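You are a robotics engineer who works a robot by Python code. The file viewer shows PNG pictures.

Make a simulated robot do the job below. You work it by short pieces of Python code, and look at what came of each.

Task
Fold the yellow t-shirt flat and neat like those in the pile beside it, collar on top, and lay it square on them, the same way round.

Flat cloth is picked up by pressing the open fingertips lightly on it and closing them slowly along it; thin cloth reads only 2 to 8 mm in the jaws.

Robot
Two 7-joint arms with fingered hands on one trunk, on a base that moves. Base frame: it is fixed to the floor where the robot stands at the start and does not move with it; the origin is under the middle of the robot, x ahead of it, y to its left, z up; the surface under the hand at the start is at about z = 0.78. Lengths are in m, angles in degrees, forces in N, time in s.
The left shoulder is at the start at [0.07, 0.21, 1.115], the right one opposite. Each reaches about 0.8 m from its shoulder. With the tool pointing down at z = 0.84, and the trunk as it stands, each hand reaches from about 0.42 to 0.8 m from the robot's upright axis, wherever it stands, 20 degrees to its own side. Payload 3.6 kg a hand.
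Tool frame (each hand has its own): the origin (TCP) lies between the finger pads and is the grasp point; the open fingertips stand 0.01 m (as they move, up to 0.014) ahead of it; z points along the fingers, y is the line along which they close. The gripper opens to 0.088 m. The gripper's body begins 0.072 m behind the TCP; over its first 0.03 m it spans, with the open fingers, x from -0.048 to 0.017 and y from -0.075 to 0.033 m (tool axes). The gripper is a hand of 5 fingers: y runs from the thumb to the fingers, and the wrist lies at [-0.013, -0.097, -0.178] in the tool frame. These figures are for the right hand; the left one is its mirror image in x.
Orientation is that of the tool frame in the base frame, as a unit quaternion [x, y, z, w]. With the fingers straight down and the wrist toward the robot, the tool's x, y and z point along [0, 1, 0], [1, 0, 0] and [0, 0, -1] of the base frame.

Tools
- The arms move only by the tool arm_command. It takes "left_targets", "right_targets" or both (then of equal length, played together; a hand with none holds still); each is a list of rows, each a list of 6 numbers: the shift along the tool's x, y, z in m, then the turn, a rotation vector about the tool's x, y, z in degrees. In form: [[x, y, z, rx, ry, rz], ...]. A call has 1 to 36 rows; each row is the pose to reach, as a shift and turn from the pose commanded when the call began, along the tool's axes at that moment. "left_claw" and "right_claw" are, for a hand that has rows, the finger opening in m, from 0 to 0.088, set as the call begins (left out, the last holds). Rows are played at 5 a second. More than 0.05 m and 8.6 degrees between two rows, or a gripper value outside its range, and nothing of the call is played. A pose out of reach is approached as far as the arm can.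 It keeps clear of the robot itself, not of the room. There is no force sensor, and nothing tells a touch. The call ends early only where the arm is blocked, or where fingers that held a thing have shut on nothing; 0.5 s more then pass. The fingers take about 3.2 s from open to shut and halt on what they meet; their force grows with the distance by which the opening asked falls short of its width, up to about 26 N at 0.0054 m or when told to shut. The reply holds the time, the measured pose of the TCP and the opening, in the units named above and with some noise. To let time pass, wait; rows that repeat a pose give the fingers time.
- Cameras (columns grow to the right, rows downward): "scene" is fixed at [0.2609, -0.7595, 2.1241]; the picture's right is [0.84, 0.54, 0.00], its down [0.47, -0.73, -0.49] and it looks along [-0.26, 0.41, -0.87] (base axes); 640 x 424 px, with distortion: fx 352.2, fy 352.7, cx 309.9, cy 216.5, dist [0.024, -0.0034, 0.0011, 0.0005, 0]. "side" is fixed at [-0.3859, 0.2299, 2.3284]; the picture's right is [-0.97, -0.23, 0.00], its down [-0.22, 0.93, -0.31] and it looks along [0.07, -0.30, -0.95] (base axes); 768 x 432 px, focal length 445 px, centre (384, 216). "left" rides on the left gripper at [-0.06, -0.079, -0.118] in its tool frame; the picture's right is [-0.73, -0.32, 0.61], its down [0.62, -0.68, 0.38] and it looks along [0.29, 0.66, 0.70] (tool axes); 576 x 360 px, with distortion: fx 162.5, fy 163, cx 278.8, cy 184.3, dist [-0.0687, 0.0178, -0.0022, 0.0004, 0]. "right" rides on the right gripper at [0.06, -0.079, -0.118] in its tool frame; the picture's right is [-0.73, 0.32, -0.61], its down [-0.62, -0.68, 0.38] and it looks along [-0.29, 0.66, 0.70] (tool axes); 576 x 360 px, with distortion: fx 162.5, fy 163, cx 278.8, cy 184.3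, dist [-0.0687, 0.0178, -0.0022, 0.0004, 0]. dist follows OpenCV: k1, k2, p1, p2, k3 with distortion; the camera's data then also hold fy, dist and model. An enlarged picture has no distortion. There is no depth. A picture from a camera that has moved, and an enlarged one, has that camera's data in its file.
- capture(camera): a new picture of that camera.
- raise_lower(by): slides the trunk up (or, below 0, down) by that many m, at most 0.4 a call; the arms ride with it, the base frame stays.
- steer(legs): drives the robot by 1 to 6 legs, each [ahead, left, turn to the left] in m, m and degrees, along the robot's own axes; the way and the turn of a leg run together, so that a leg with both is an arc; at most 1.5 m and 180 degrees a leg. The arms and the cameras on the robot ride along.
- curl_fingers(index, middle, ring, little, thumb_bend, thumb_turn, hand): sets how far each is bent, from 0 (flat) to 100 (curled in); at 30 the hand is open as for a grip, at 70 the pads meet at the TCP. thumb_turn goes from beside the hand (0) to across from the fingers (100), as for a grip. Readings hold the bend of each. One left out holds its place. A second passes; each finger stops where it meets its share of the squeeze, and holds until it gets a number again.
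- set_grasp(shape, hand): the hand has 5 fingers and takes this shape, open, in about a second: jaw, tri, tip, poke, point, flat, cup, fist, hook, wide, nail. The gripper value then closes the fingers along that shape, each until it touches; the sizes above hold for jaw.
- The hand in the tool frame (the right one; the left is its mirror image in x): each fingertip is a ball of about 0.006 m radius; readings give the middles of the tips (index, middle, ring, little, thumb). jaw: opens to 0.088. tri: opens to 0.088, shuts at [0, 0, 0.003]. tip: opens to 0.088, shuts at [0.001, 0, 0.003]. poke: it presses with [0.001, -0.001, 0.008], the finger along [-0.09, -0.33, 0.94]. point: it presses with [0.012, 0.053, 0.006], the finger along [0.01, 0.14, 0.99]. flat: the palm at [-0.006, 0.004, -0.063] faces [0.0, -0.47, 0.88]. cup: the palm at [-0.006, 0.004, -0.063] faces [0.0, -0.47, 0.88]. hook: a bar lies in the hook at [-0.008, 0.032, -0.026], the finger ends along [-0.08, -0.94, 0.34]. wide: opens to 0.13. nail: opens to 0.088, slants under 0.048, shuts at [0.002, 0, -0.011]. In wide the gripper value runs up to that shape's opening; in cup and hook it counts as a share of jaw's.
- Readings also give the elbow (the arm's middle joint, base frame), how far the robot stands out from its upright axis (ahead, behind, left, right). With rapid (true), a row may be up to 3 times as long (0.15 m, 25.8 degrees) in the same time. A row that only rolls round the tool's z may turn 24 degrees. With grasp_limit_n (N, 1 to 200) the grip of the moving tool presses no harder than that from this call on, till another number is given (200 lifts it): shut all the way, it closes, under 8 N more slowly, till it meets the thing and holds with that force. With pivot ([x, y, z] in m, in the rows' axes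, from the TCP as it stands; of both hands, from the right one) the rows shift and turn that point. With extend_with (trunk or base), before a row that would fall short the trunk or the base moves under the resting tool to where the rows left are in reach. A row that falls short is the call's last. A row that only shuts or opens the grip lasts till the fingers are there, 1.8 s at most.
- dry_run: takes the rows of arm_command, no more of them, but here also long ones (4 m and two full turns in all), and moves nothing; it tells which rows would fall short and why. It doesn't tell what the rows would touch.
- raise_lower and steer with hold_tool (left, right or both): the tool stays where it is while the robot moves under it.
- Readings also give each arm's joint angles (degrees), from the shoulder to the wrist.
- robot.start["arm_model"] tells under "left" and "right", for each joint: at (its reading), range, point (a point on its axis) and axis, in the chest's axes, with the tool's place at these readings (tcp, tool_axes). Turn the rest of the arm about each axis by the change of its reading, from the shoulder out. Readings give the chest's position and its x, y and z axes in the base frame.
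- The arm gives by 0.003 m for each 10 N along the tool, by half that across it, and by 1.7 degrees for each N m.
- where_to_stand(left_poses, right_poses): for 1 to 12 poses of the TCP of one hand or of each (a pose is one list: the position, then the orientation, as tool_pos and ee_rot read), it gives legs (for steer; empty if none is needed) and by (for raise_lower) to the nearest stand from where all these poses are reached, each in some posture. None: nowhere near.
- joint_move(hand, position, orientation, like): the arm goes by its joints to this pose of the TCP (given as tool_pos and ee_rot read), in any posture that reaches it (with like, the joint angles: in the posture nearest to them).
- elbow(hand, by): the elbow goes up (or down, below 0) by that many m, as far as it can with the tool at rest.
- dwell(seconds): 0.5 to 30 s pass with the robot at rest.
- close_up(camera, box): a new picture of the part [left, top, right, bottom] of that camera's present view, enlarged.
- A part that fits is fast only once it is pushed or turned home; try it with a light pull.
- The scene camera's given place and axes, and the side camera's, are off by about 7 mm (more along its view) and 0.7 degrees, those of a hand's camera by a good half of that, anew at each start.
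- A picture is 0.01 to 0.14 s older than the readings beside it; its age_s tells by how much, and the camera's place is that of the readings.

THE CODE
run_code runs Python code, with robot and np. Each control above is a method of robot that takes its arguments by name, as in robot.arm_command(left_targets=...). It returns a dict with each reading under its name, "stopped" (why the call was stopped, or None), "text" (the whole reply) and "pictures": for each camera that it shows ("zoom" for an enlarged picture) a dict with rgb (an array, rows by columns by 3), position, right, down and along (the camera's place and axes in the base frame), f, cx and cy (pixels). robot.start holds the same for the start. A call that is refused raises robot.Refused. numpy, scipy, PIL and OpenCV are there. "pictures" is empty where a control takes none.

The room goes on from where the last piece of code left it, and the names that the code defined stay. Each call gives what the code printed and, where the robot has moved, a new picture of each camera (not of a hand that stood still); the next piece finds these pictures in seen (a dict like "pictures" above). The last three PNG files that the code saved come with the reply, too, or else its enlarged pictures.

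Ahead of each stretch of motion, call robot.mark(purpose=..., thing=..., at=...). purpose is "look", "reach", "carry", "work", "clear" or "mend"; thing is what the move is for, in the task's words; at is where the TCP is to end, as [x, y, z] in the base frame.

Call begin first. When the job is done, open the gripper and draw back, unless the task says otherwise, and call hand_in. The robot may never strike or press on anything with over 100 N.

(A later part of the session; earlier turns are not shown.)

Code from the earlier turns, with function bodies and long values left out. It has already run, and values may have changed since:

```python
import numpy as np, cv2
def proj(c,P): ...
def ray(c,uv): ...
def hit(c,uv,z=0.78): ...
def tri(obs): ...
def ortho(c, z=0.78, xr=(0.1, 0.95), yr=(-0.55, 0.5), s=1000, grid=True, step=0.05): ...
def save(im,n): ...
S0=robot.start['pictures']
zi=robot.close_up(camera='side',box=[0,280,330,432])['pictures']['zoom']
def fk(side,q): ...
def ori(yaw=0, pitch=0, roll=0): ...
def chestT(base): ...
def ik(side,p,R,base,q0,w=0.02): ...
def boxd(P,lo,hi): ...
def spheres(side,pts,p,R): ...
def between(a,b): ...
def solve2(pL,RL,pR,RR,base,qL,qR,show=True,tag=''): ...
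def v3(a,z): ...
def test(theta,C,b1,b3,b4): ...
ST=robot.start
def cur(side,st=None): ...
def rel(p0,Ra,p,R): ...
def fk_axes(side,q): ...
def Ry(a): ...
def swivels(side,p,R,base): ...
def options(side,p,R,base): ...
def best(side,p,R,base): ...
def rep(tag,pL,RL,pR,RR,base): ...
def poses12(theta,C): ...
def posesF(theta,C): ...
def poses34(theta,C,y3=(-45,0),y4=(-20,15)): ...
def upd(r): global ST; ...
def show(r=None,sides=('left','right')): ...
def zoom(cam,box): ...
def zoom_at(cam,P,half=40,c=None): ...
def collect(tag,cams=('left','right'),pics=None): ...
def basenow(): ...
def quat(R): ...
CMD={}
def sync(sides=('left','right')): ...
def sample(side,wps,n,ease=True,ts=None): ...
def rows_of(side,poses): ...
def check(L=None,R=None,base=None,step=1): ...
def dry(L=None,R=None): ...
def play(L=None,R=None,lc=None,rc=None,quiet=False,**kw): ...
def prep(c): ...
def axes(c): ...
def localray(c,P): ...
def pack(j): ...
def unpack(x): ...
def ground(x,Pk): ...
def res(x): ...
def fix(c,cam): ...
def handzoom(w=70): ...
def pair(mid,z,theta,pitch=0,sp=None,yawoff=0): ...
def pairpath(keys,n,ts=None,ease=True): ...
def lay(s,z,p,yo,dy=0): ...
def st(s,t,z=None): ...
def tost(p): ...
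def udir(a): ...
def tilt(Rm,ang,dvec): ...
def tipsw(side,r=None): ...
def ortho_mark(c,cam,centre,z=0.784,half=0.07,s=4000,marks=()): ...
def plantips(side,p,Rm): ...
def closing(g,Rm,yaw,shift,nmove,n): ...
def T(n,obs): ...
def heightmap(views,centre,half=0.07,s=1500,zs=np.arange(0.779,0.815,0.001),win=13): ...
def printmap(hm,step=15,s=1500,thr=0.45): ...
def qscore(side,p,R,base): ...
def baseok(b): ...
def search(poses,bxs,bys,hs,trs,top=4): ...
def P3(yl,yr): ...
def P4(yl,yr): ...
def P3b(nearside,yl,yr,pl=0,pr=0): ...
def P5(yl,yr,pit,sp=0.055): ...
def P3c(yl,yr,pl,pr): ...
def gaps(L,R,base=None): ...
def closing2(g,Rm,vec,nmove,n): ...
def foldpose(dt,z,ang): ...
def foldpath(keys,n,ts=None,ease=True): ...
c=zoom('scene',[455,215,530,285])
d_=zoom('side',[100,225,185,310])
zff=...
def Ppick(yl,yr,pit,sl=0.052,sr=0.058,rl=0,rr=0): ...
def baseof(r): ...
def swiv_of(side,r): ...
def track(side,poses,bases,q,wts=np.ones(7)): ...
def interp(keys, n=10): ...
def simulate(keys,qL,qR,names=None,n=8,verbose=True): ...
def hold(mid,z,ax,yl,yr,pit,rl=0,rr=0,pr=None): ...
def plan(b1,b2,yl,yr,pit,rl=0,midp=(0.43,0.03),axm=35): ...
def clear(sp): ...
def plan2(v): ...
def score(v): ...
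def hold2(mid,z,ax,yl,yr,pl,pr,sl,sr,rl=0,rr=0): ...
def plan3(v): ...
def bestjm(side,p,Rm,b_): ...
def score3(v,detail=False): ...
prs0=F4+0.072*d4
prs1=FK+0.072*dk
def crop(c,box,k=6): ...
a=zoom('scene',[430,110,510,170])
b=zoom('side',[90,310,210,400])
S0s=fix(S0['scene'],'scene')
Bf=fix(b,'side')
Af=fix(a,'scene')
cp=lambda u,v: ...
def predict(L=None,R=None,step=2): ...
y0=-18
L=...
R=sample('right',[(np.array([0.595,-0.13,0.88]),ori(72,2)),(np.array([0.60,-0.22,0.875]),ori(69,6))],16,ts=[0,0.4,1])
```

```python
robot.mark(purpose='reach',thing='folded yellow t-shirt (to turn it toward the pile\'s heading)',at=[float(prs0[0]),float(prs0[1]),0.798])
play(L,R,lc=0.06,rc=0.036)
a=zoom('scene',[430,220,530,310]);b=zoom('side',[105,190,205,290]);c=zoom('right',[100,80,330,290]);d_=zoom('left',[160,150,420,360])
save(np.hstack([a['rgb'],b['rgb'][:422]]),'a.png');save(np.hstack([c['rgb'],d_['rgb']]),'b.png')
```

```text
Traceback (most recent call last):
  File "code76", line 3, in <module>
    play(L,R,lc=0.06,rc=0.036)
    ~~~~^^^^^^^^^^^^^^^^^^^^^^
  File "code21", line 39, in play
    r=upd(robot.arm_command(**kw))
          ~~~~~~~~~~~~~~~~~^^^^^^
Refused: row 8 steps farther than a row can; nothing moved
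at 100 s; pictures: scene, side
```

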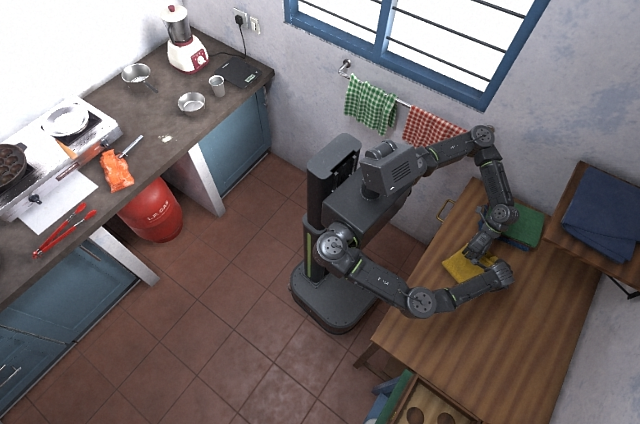

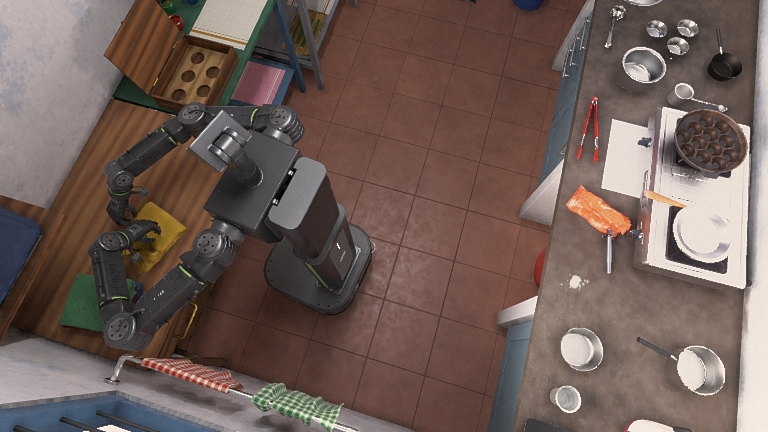

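```python
L=sample('left',[(np.array([0.50,-0.02,0.872]),ori(-88)),(np.array([0.525,-0.025,0.868]),ori(-52)),(v3(prs0,0.84),ori(y0,0.5))],19,ts=[0,0.3,0.62,1])
R=sample('right',[(np.array([0.595,-0.13,0.88]),ori(72,2)),(np.array([0.60,-0.22,0.875]),ori(69,6))],19,ts=[0,0.4,1])
play(L,R,lc=0.06,rc=0.036)
a=zoom('scene',[430,220,530,310]);b=zoom('side',[105,190,205,290]);c=zoom('right',[100,80,330,290]);d_=zoom('left',[160,150,420,360])
save(np.hstack([a['rgb'],b['rgb'][:422]]),'a.png');save(np.hstack([c['rgb'],d_['rgb']]),'b.png')
save(ortho_mark(d_,'left',prs0,z=0.792,half=0.13,s=2400,marks=plantips('left',v3(prs0,0.8),ori(y0))),'c.png')
```

```text
stopped None clock 104.1 base [0.0362, -0.1366, -10.2] chest [0.0412, -0.139, 1.1141]
left [0.5248, -0.0036, 0.841] [-18.    0.6  -0.3] w 0.0597 q [80.2, 68.8, -99.6, 130.3, 39.4, -59.7, 68.8] el [0.324, 0.303, 1.086] bend [43.0, 43.0, 43.0, 44.0, 43.0, 99.0]
right [0.5998, -0.2207, 0.8762] [69.1  5.5  0.1] w 0.0362 q [74.2, 23.7, -77.4, 77.2, 96.8, -55.5, -34.0] el [0.332, -0.504, 1.041] bend [54.0, 54.0, 54.0, 54.0, 52.0, 100.0]
  err mm left [-0.8  0.5  1. ] tips [[-0.004, 0.0347, 0.004], [0.0092, 0.0358, 0.0028], [0.023, 0.0362, 0.0007], [0.0367, 0.0354, -0.0106], [0.0002, -0.037, 0.0018]]
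  err mm right [-0.2 -0.7  1.2] tips [[0.0057, 0.0239, 0.0027], [-0.009, 0.0239, 0.0028], [-0.0225, 0.0232, -0.0003], [-0.0349, 0.0259, -0.0098], [0.0001, -0.0238, 0.0019]]
at 104 s; pictures: scene, right, left, side, a.png, b.png, c.png
```

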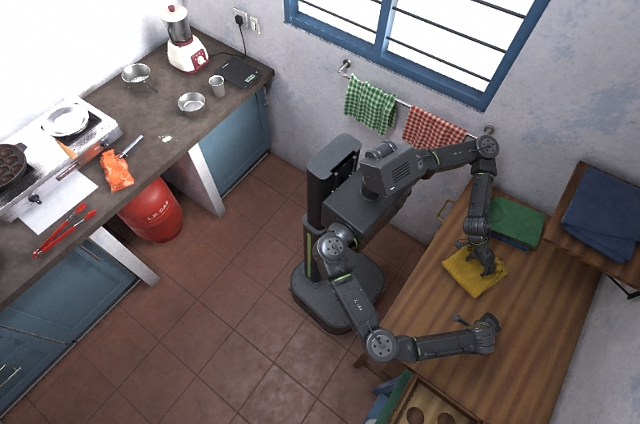

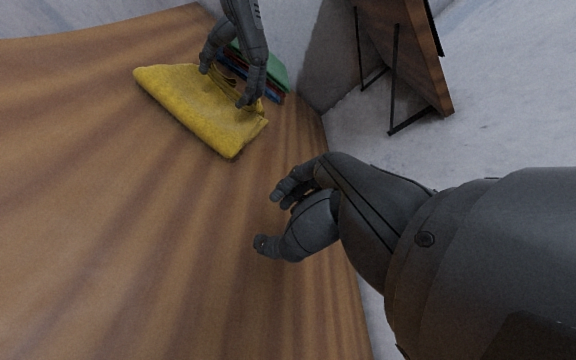

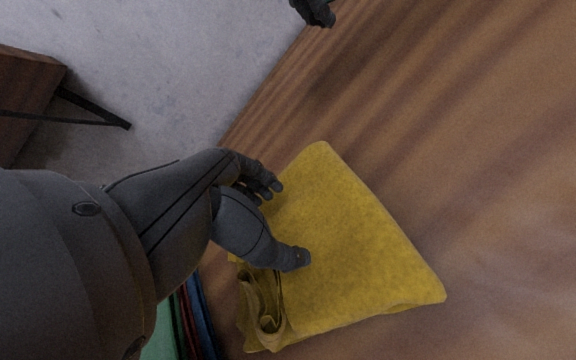

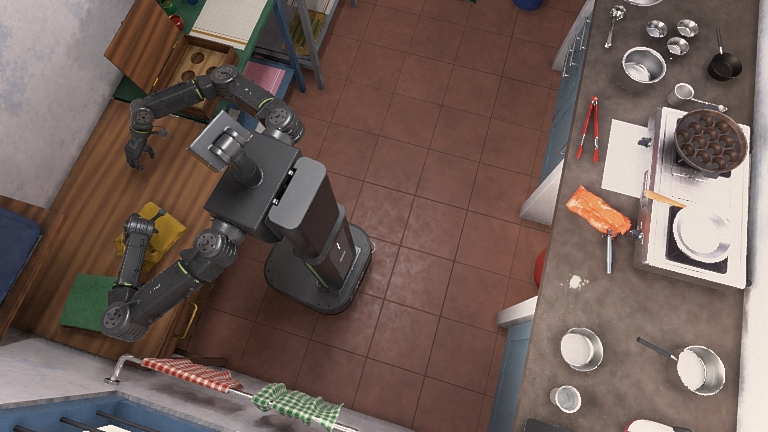

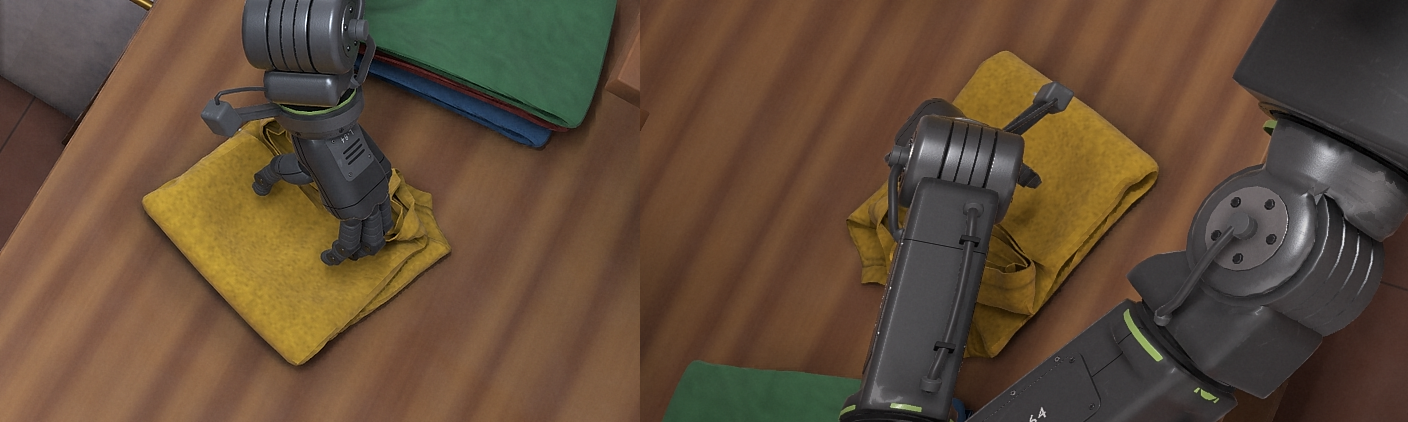

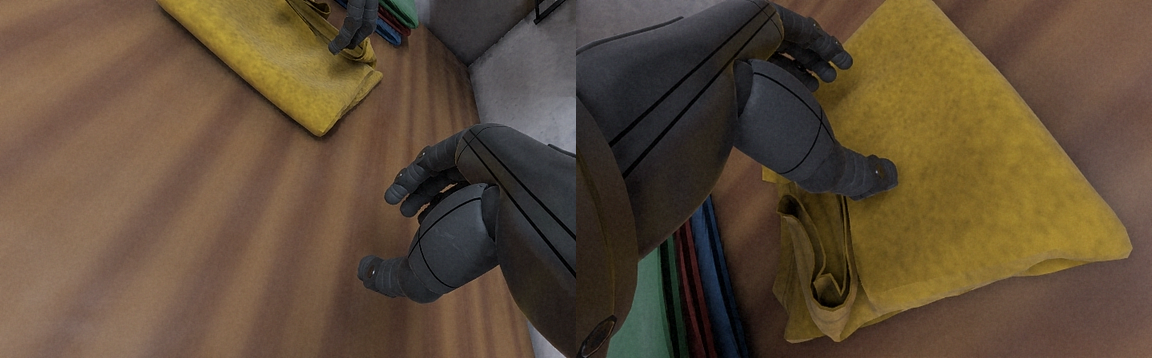

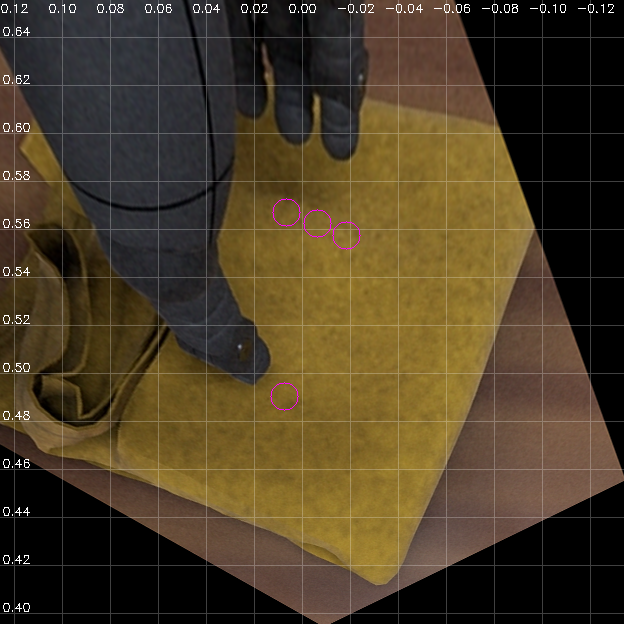

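```python
L=sample('left',[(v3(prs0,0.812),ori(y0,0.8)),(v3(prs0,0.7965),ori(y0,0.8))],7,ts=[0,0.45,1])
play(L)
```

```text
stopped None clock 106.0 base [0.0362, -0.1366, -10.2] chest [0.0406, -0.1393, 1.1158]
left [0.5249, -0.0033, 0.7987] [-17.7   0.9   0.1] w 0.0583 q [75.3, 66.4, -103.0, 126.7, 30.5, -56.2, 73.6] el [0.331, 0.296, 1.072] bend [43.0, 43.0, 43.0, 44.0, 43.0, 99.0]
  err mm left [-0.7  0.8  2.2] tips [[-0.0047, 0.0359, 0.0033], [0.0092, 0.0358, 0.0028], [0.023, 0.0362, 0.0007], [0.0367, 0.0354, -0.0106], [0.0002, -0.037, 0.0018]]
at 106 s; pictures: scene, left, side
```

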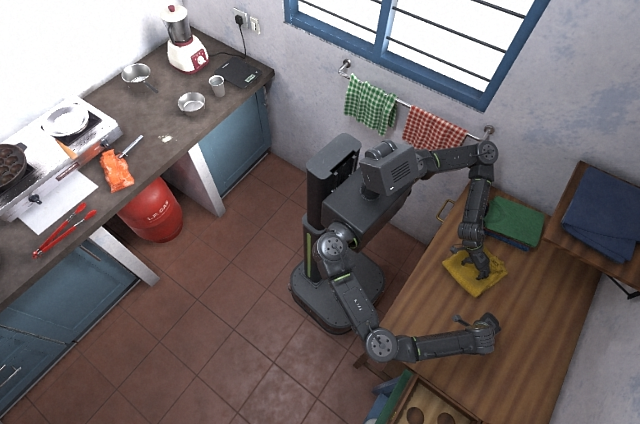

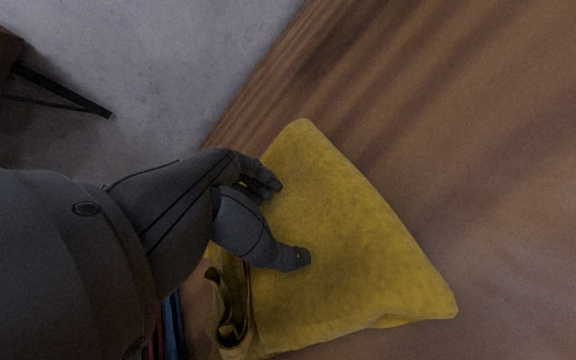

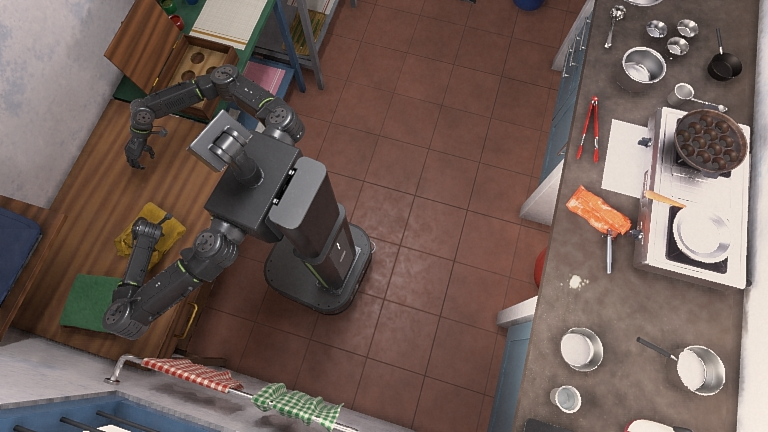

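```python
L=sample('left',[(v3(prs0+[0.05,-0.035],0.7965),ori(y0-11,0.8)),(v3(prs1,0.7965),ori(y0-37.3,0.8))],18)
predict(L,None);dry(L)
robot.mark(purpose='work',thing='folded yellow t-shirt (slide and turn on the table)',at=[float(prs1[0]),float(prs1[1]),0.7965])
play(L)
a=zoom('scene',[460,245,560,335]);b=zoom('side',[55,160,165,260]);c=zoom('right',[150,90,330,260]);d_=zoom('left',[160,100,470,360])
save(np.hstack([a['rgb'],b['rgb'][:422]]),'a.png');save(np.hstack([c['rgb'],d_['rgb']]),'b.png')
kw=dict(z=0.792,xr=(0.54,0.9),yr=(-0.24,0.14),s=1600)
save(np.hstack([ortho(fix(a,'scene'),**kw),ortho(fix(b,'side'),**kw)]),'c.png')
```

```text
left 98/j21/r30 98/j25/r41 99/j30/r55 100/j37/r70 102/j40/s77 104/j39/s64 103/j41/s53 100/j45/s44 98/j45/s40
DRY: every row is in reach
stopped None clock 110.0 base [0.0362, -0.1366, -10.2] chest [0.0407, -0.1396, 1.1149]
left [0.6885, -0.0706, 0.7991] [-55.    0.7  -0.4] w 0.027 q [81.2, 40.3, -101.6, 72.5, 101.5, -35.0, -19.9] el [0.419, 0.186, 1.07] bend [59.0, 60.0, 63.0, 63.0, 56.0, 100.0]
  err mm left [-1.2  0.3  2.6] tips [[-0.005, 0.0184, 0.0028], [0.0098, 0.0188, 0.0031], [0.0223, 0.0139, 0.0003], [0.0361, 0.015, -0.0096], [-0.0008, -0.02, 0.0022]]
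at 110 s; pictures: scene, left, side, a.png, b.png, c.png
```

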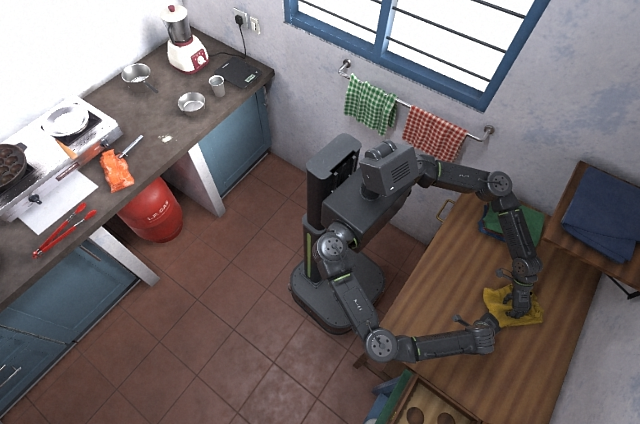

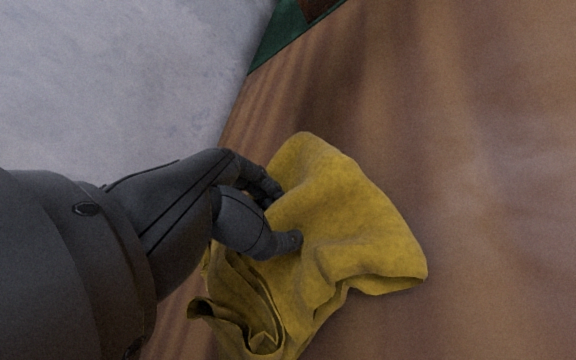

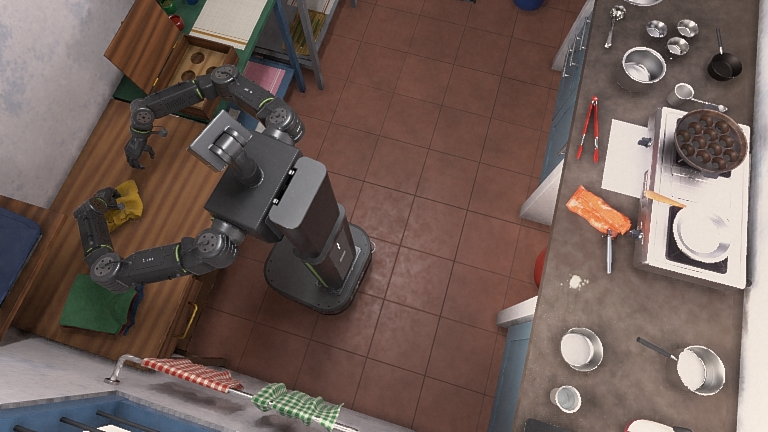

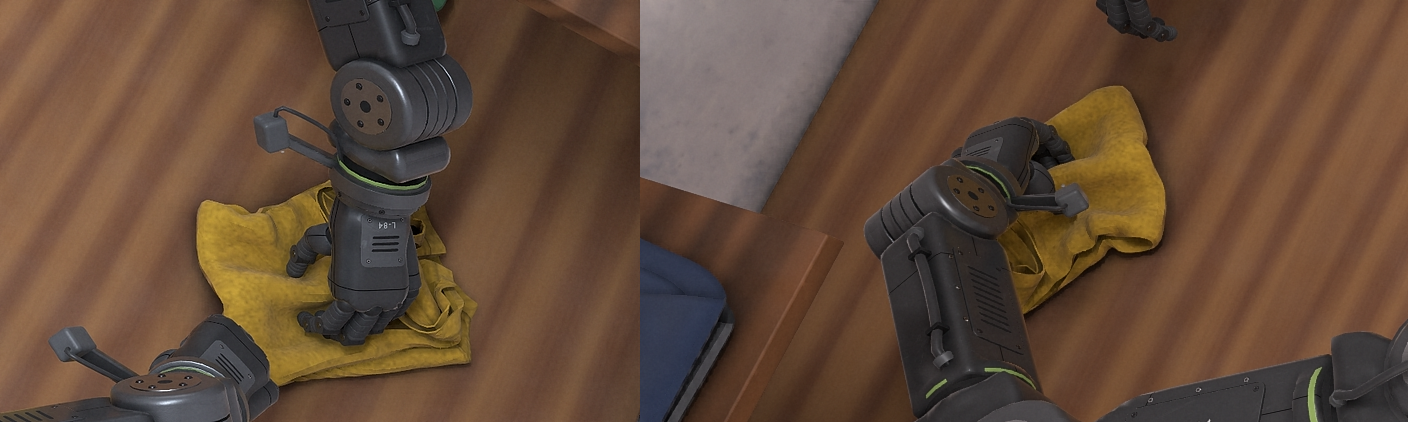

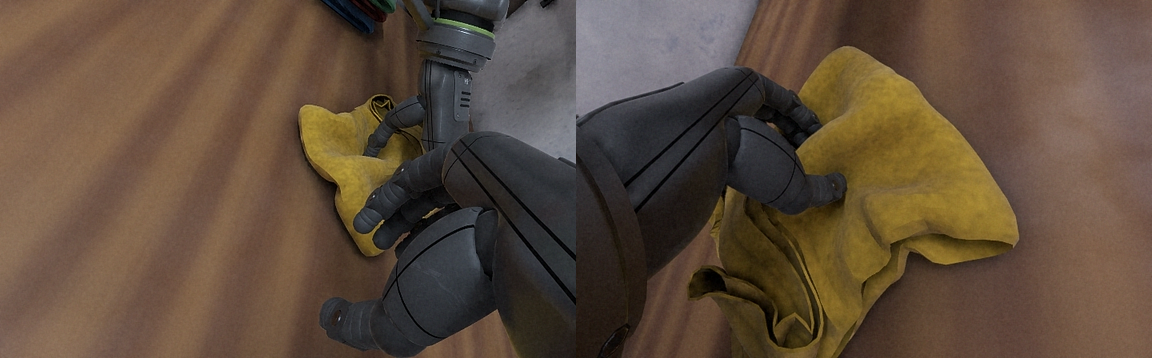

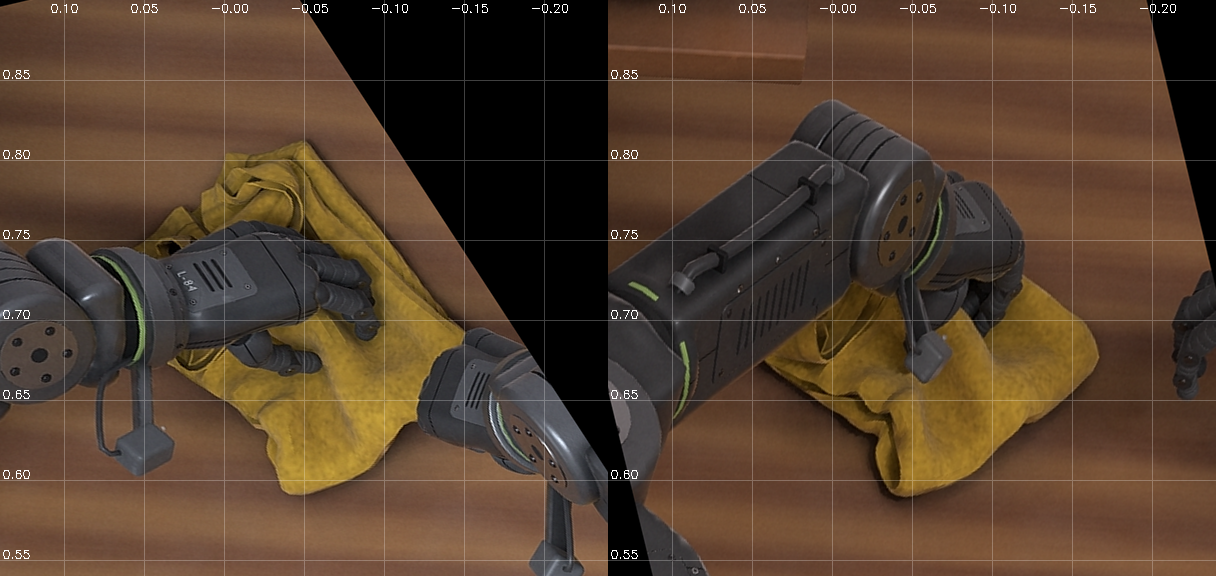

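```python
print(ST['text'])
robot.mark(purpose='mend',thing='folded yellow t-shirt (spread the gathered ridge)',at=[float(prs1[0]),float(prs1[1]),0.797])
play([(CMD['left'][0]+[0,0,0.0007],CMD['left'][1])]*7,None,lc=0.064)
a=zoom('scene',[460,245,560,335]);b=zoom('side',[55,160,165,260]);c=zoom('right',[150,90,330,260]);d_=zoom('left',[160,100,470,360])
save(np.hstack([a['rgb'],b['rgb'][:422]]),'a.png');save(np.hstack([c['rgb'],d_['rgb']]),'b.png')
save(np.hstack([ortho(fix(a,'scene'),**kw),ortho(fix(b,'side'),**kw)]),'c.png')
```

```text
clock: 110.0
left_tool_pos: [0.6885, -0.0706, 0.7991]
left_ee_rot: [0.954, 0.301, -0.001, 0.007]
left_gripper_width: 0.027
left_shape: jaw
left_bend: [59.0, 60.0, 63.0, 63.0, 56.0, 100.0]
left_fingertips: [[-0.005, 0.0184, 0.0028], [0.0098, 0.0188, 0.0031], [0.0223, 0.0139, 0.0003], [0.0361, 0.015, -0.0096], [-0.0008, -0.02, 0.0022]]
left_joint angles: [81.2, 40.3, -101.6, 72.5, 101.5, -35.0, -19.9]
left_elbow: [0.419, 0.186, 1.07]
right_tool_pos: [0.5994, -0.2212, 0.8765]
right_ee_rot: [0.181, 0.982, 0.047, 0.008]
right_gripper_width: 0.0362
right_shape: jaw
right_bend: [54.0, 54.0, 54.0, 54.0, 52.0, 100.0]
right_fingertips: [[0.0057, 0.0239, 0.0027], [-0.009, 0.0239, 0.0028], [-0.0225, 0.0232, -0.0003], [-0.0349, 0.0259, -0.0098], [0.0001, -0.0238, 0.0019]]
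right_joint angles: [74.1, 23.7, -77.5, 77.2, 96.7, -55.5, -34.1]
right_elbow: [0.332, -0.504, 1.041]
left joints allow a turn about the tool's z of: [50.0, 0.0]
trunk travel left (down, up): [-0.651, 0.289]
robot x, y, heading: [0.0362, -0.1366, -10.2]
stands out: [0.68, 0.27, 0.46, 0.38]
chest position: [0.0407, -0.1396, 1.1149]
chest axes: [[0.9847, -0.1743, -0.0026], [0.1743, 0.9847, -0.0002], [0.0025, -0.0003, 1.0]]
stopped None clock 112.8 base [0.0362, -0.1366, -10.2] chest [0.0414, -0.1397, 1.1149]
left [0.6897, -0.0709, 0.7996] [-55.    0.9  -0.2] w 0.0281 q [81.2, 40.3, -101.5, 72.5, 101.4, -34.9, -19.9] el [0.419, 0.186, 1.071] bend [57.0, 57.0, 61.0, 62.0, 57.0, 100.0]
  err mm left [-0.   0.   2.4] tips [[-0.0049, 0.0199, 0.0026], [0.0089, 0.02, 0.0034], [0.0229, 0.0169, 0.0006], [0.036, 0.0171, -0.0104], [-0.0003, -0.0188, 0.0017]]
at 113 s; pictures: scene, side, a.png, b.png, c.png
```

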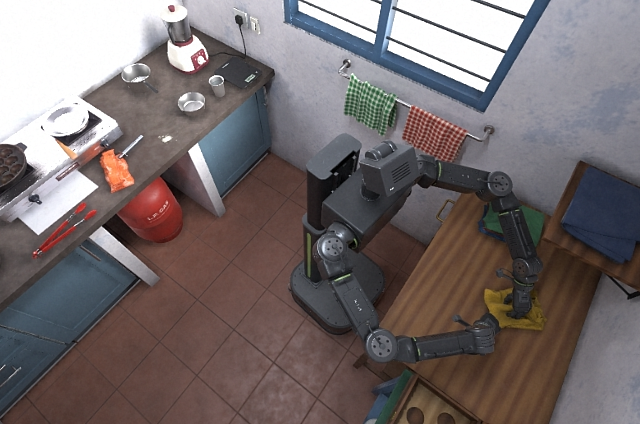

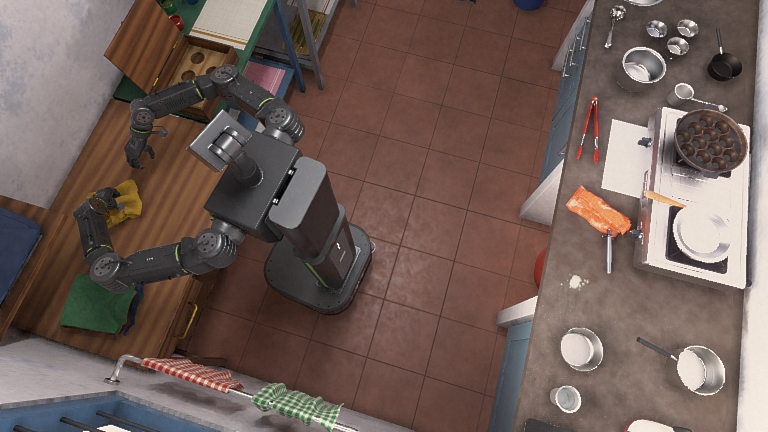

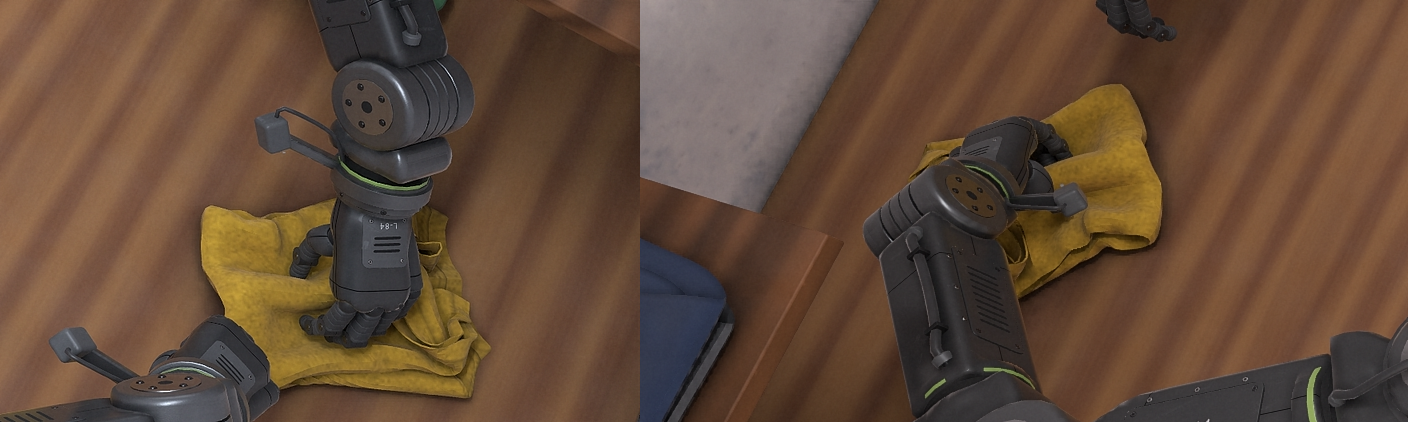

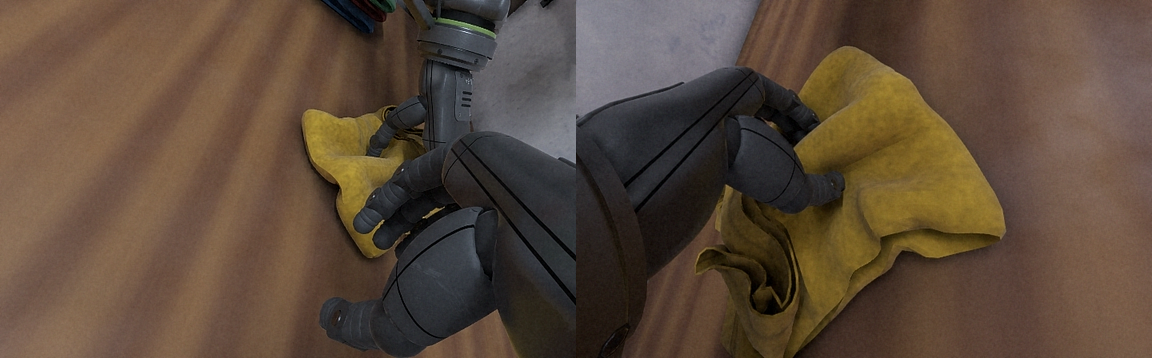

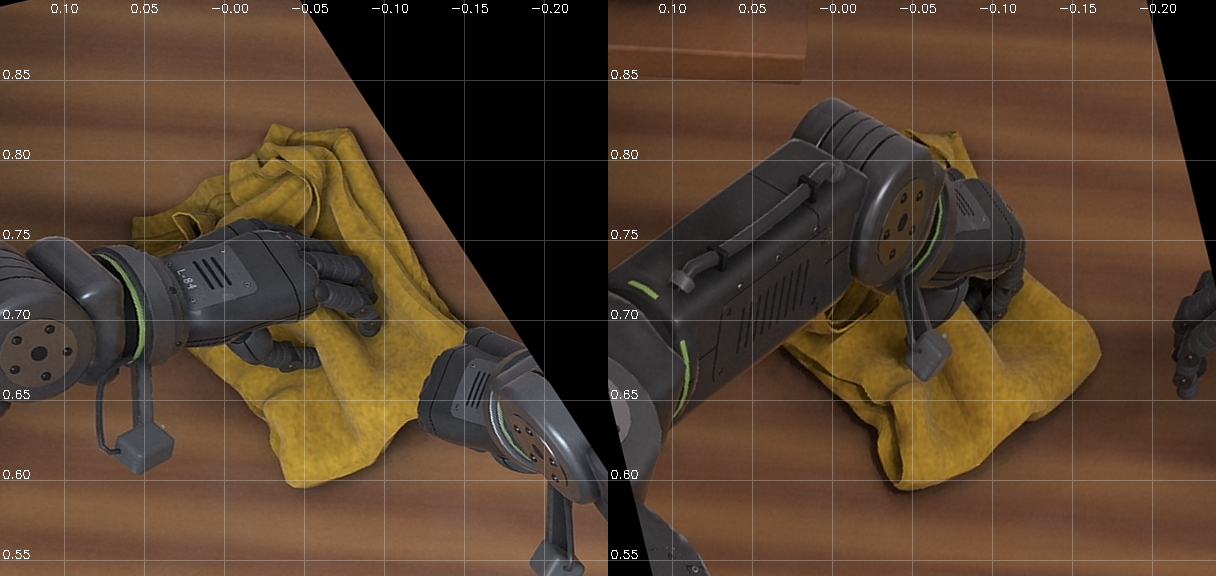

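```python
p0,Rm=CMD['left']
L=[(p0+[0,0,dz],Rm) for dz in (0.001,0.002,0.003,0.004,0.005,0.0055,0.006,0.0065,0.007,0.007)]
play(L,None,lc=0.07)
a=zoom('scene',[460,245,560,335]);b=zoom('side',[55,160,165,260]);c=zoom('right',[150,90,330,260]);d_=zoom('left',[160,100,470,360])
save(np.hstack([a['rgb'],b['rgb'][:422]]),'a.png');save(np.hstack([c['rgb'],d_['rgb']]),'b.png')
save(np.hstack([ortho(fix(a,'scene'),**kw),ortho(fix(b,'side'),**kw)]),'c.png')
```

```text
stopped None clock 116.0 base [0.0362, -0.1366, -10.2] chest [0.0419, -0.1395, 1.1148]
left [0.6897, -0.0699, 0.8038] [-55.    0.7  -0.4] w 0.0329 q [81.6, 40.6, -101.3, 72.9, 101.3, -35.6, -19.6] el [0.419, 0.187, 1.073] bend [56.0, 55.0, 60.0, 61.0, 55.0, 100.0]
  err mm left [-0.   1.  -0.4] tips [[-0.0053, 0.021, 0.0033], [0.0089, 0.0228, 0.0039], [0.0223, 0.0173, -0.0008], [0.0359, 0.018, -0.0103], [-0.0005, -0.0228, 0.0026]]
at 116 s; pictures: scene, left, side, a.png, b.png, c.png
```

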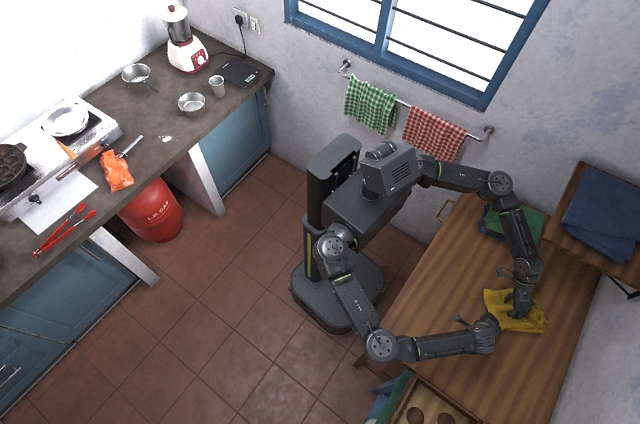

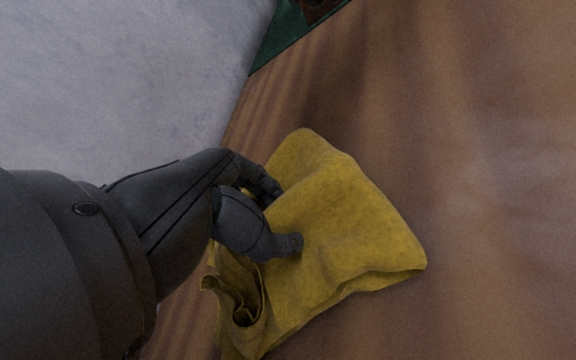

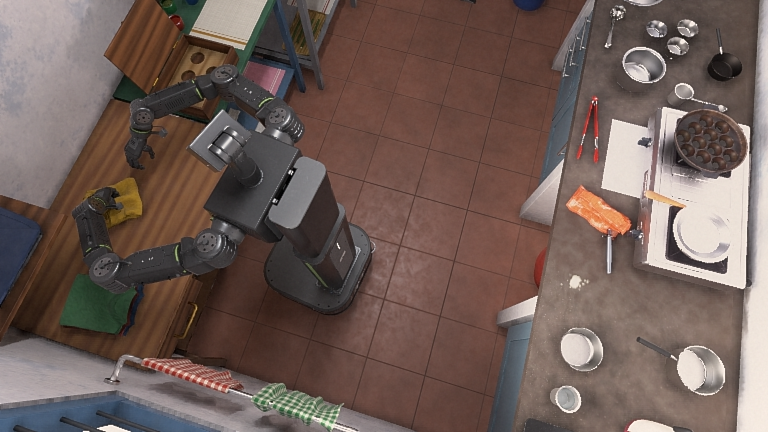

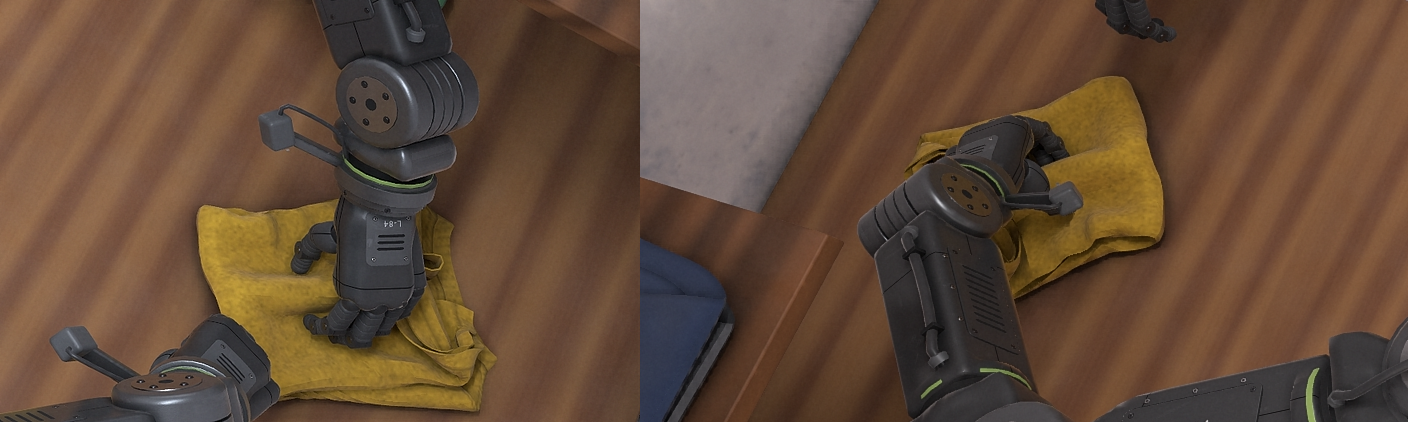

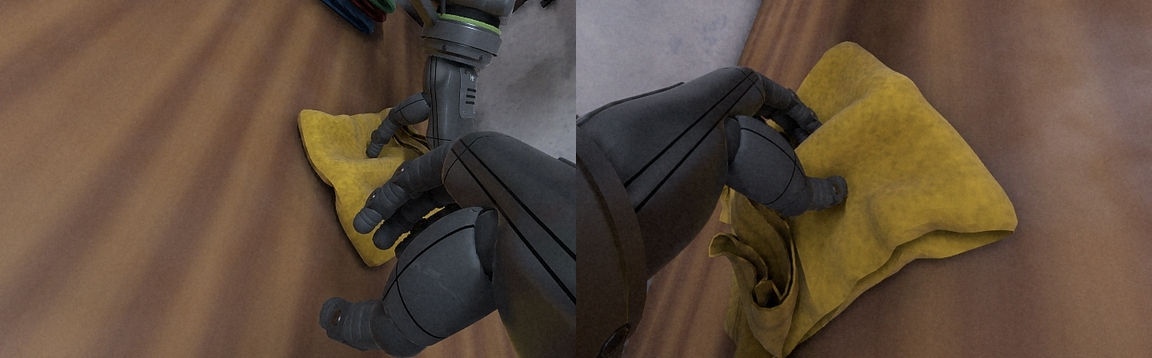

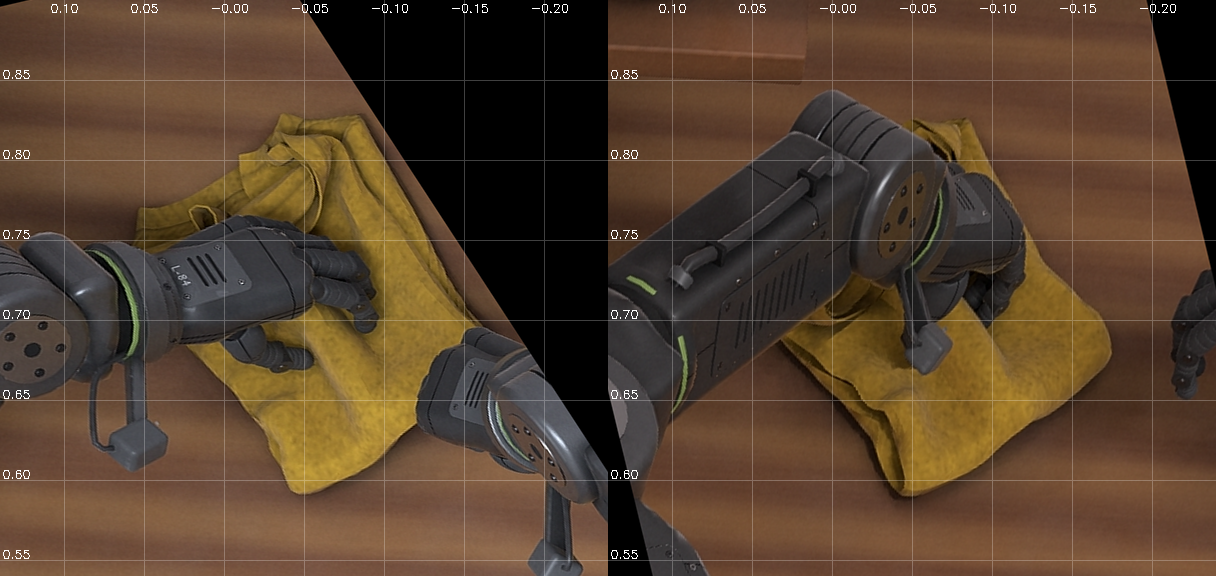

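```python
print(ST['text'])
a=zoom('left',[245,210,325,270]);b=zoom('left',[225,155,305,215]);c=zoom('scene',[497,290,537,322]);d_=zoom('right',[235,140,305,200]);e_=zoom('side',[85,185,135,220])
save(np.hstack([a['rgb'],b['rgb']]),'a.png');save(np.hstack([c['rgb'][:358],d_['rgb'][:358]]),'b.png');save(e_['rgb'],'c.png')
```

```text
clock: 116.0
left_tool_pos: [0.6897, -0.0699, 0.8038]
left_ee_rot: [0.954, 0.301, -0.001, 0.007]
left_gripper_width: 0.0329
left_shape: jaw
left_bend: [56.0, 55.0, 60.0, 61.0, 55.0, 100.0]
left_fingertips: [[-0.0053, 0.021, 0.0033], [0.0089, 0.0228, 0.0039], [0.0223, 0.0173, -0.0008], [0.0359, 0.018, -0.0103], [-0.0005, -0.0228, 0.0026]]
left_joint angles: [81.6, 40.6, -101.3, 72.9, 101.3, -35.6, -19.6]
left_elbow: [0.419, 0.187, 1.073]
right_tool_pos: [0.5997, -0.2204, 0.8764]
right_ee_rot: [0.181, 0.982, 0.047, 0.007]
right_gripper_width: 0.0362
right_shape: jaw
right_bend: [54.0, 54.0, 54.0, 54.0, 52.0, 100.0]
right_fingertips: [[0.0057, 0.0239, 0.0027], [-0.009, 0.0239, 0.0028], [-0.0225, 0.0232, -0.0003], [-0.0349, 0.0259, -0.0098], [0.0001, -0.0238, 0.0019]]
right_joint angles: [74.2, 23.7, -77.5, 77.4, 96.6, -55.5, -33.8]
right_elbow: [0.332, -0.504, 1.041]
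left joints allow a turn about the tool's z of: [50.0, 0.0]
trunk travel left (down, up): [-0.651, 0.289]
robot x, y, heading: [0.0362, -0.1366, -10.2]
stands out: [0.69, 0.27, 0.46, 0.38]
chest position: [0.0419, -0.1395, 1.1148]
chest axes: [[0.9847, -0.1743, -0.0036], [0.1743, 0.9847, -0.0005], [0.0036, -0.0002, 1.0]]
at 116 s; pictures: a.png, b.png, c.png
```

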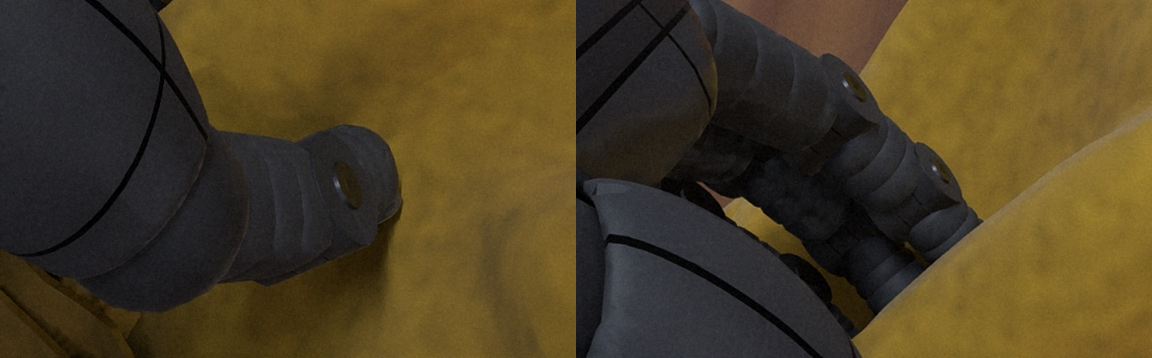

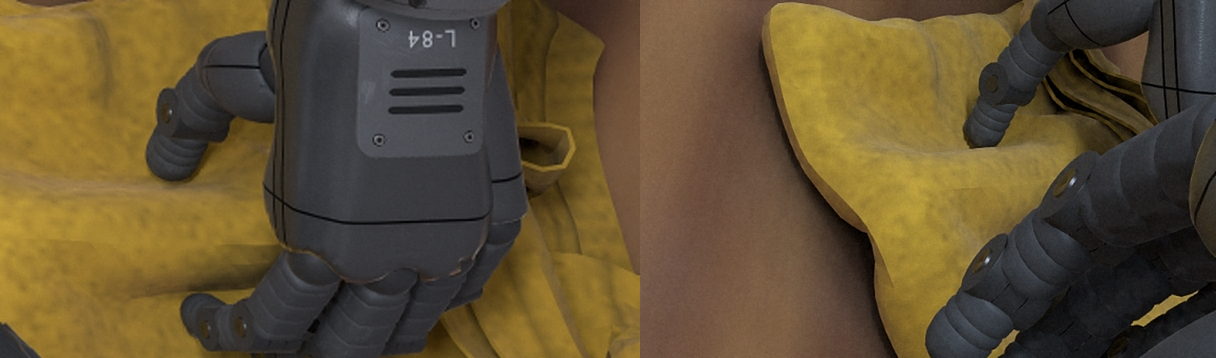

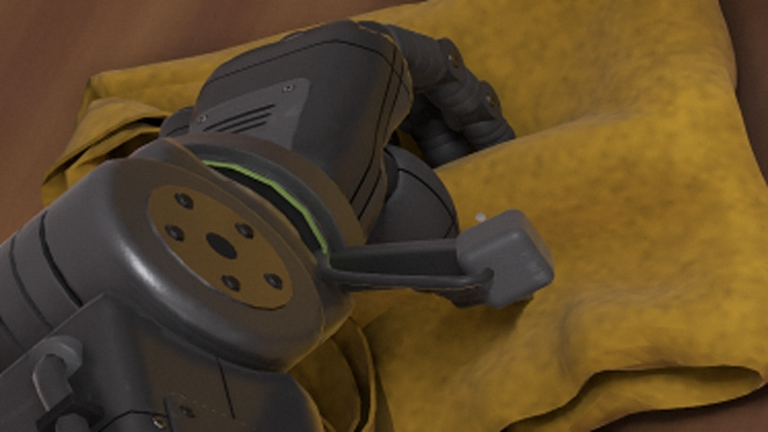

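```python
L=[(p0+[0,0,dz],Rm) for dz in (0.005,0.0045,0.0045,0.0045,0.005,0.007,0.012,0.022,0.035,0.045)]
predict(L,None)
play(L,None,lc=0.088)
a=zoom('scene',[460,245,560,335]);b=zoom('side',[55,160,165,260]);c=zoom('right',[150,90,330,260]);d_=zoom('left',[160,100,470,360])
save(np.hstack([a['rgb'],b['rgb'][:422]]),'a.png');save(np.hstack([c['rgb'],d_['rgb']]),'b.png')
save(np.hstack([ortho(fix(a,'scene'),**kw),ortho(fix(b,'side'),**kw)]),'c.png')
```

```text
left 100/j45/s35 100/j45/s35 100/j45/s33 100/j44/s21 99/j42/s4
stopped None clock 118.6 base [0.0362, -0.1366, -10.2] chest [0.0419, -0.1394, 1.1138]
left [0.6896, -0.0701, 0.8424] [-55.    0.7  -0.4] w 0.0818 q [86.9, 42.1, -102.4, 76.2, 102.0, -38.5, -16.9] el [0.418, 0.195, 1.094] bend [30.0, 30.0, 30.0, 31.0, 34.0, 97.0]
  err mm left [-0.1  0.8  0.2] tips [[-0.0058, 0.0495, 0.0024], [0.0096, 0.0499, 0.0028], [0.0232, 0.0496, -0.0004], [0.0368, 0.0467, -0.0162], [0.0003, -0.0496, 0.0008]]
at 121 s; pictures: scene, left, side, a.png, b.png, c.png
```

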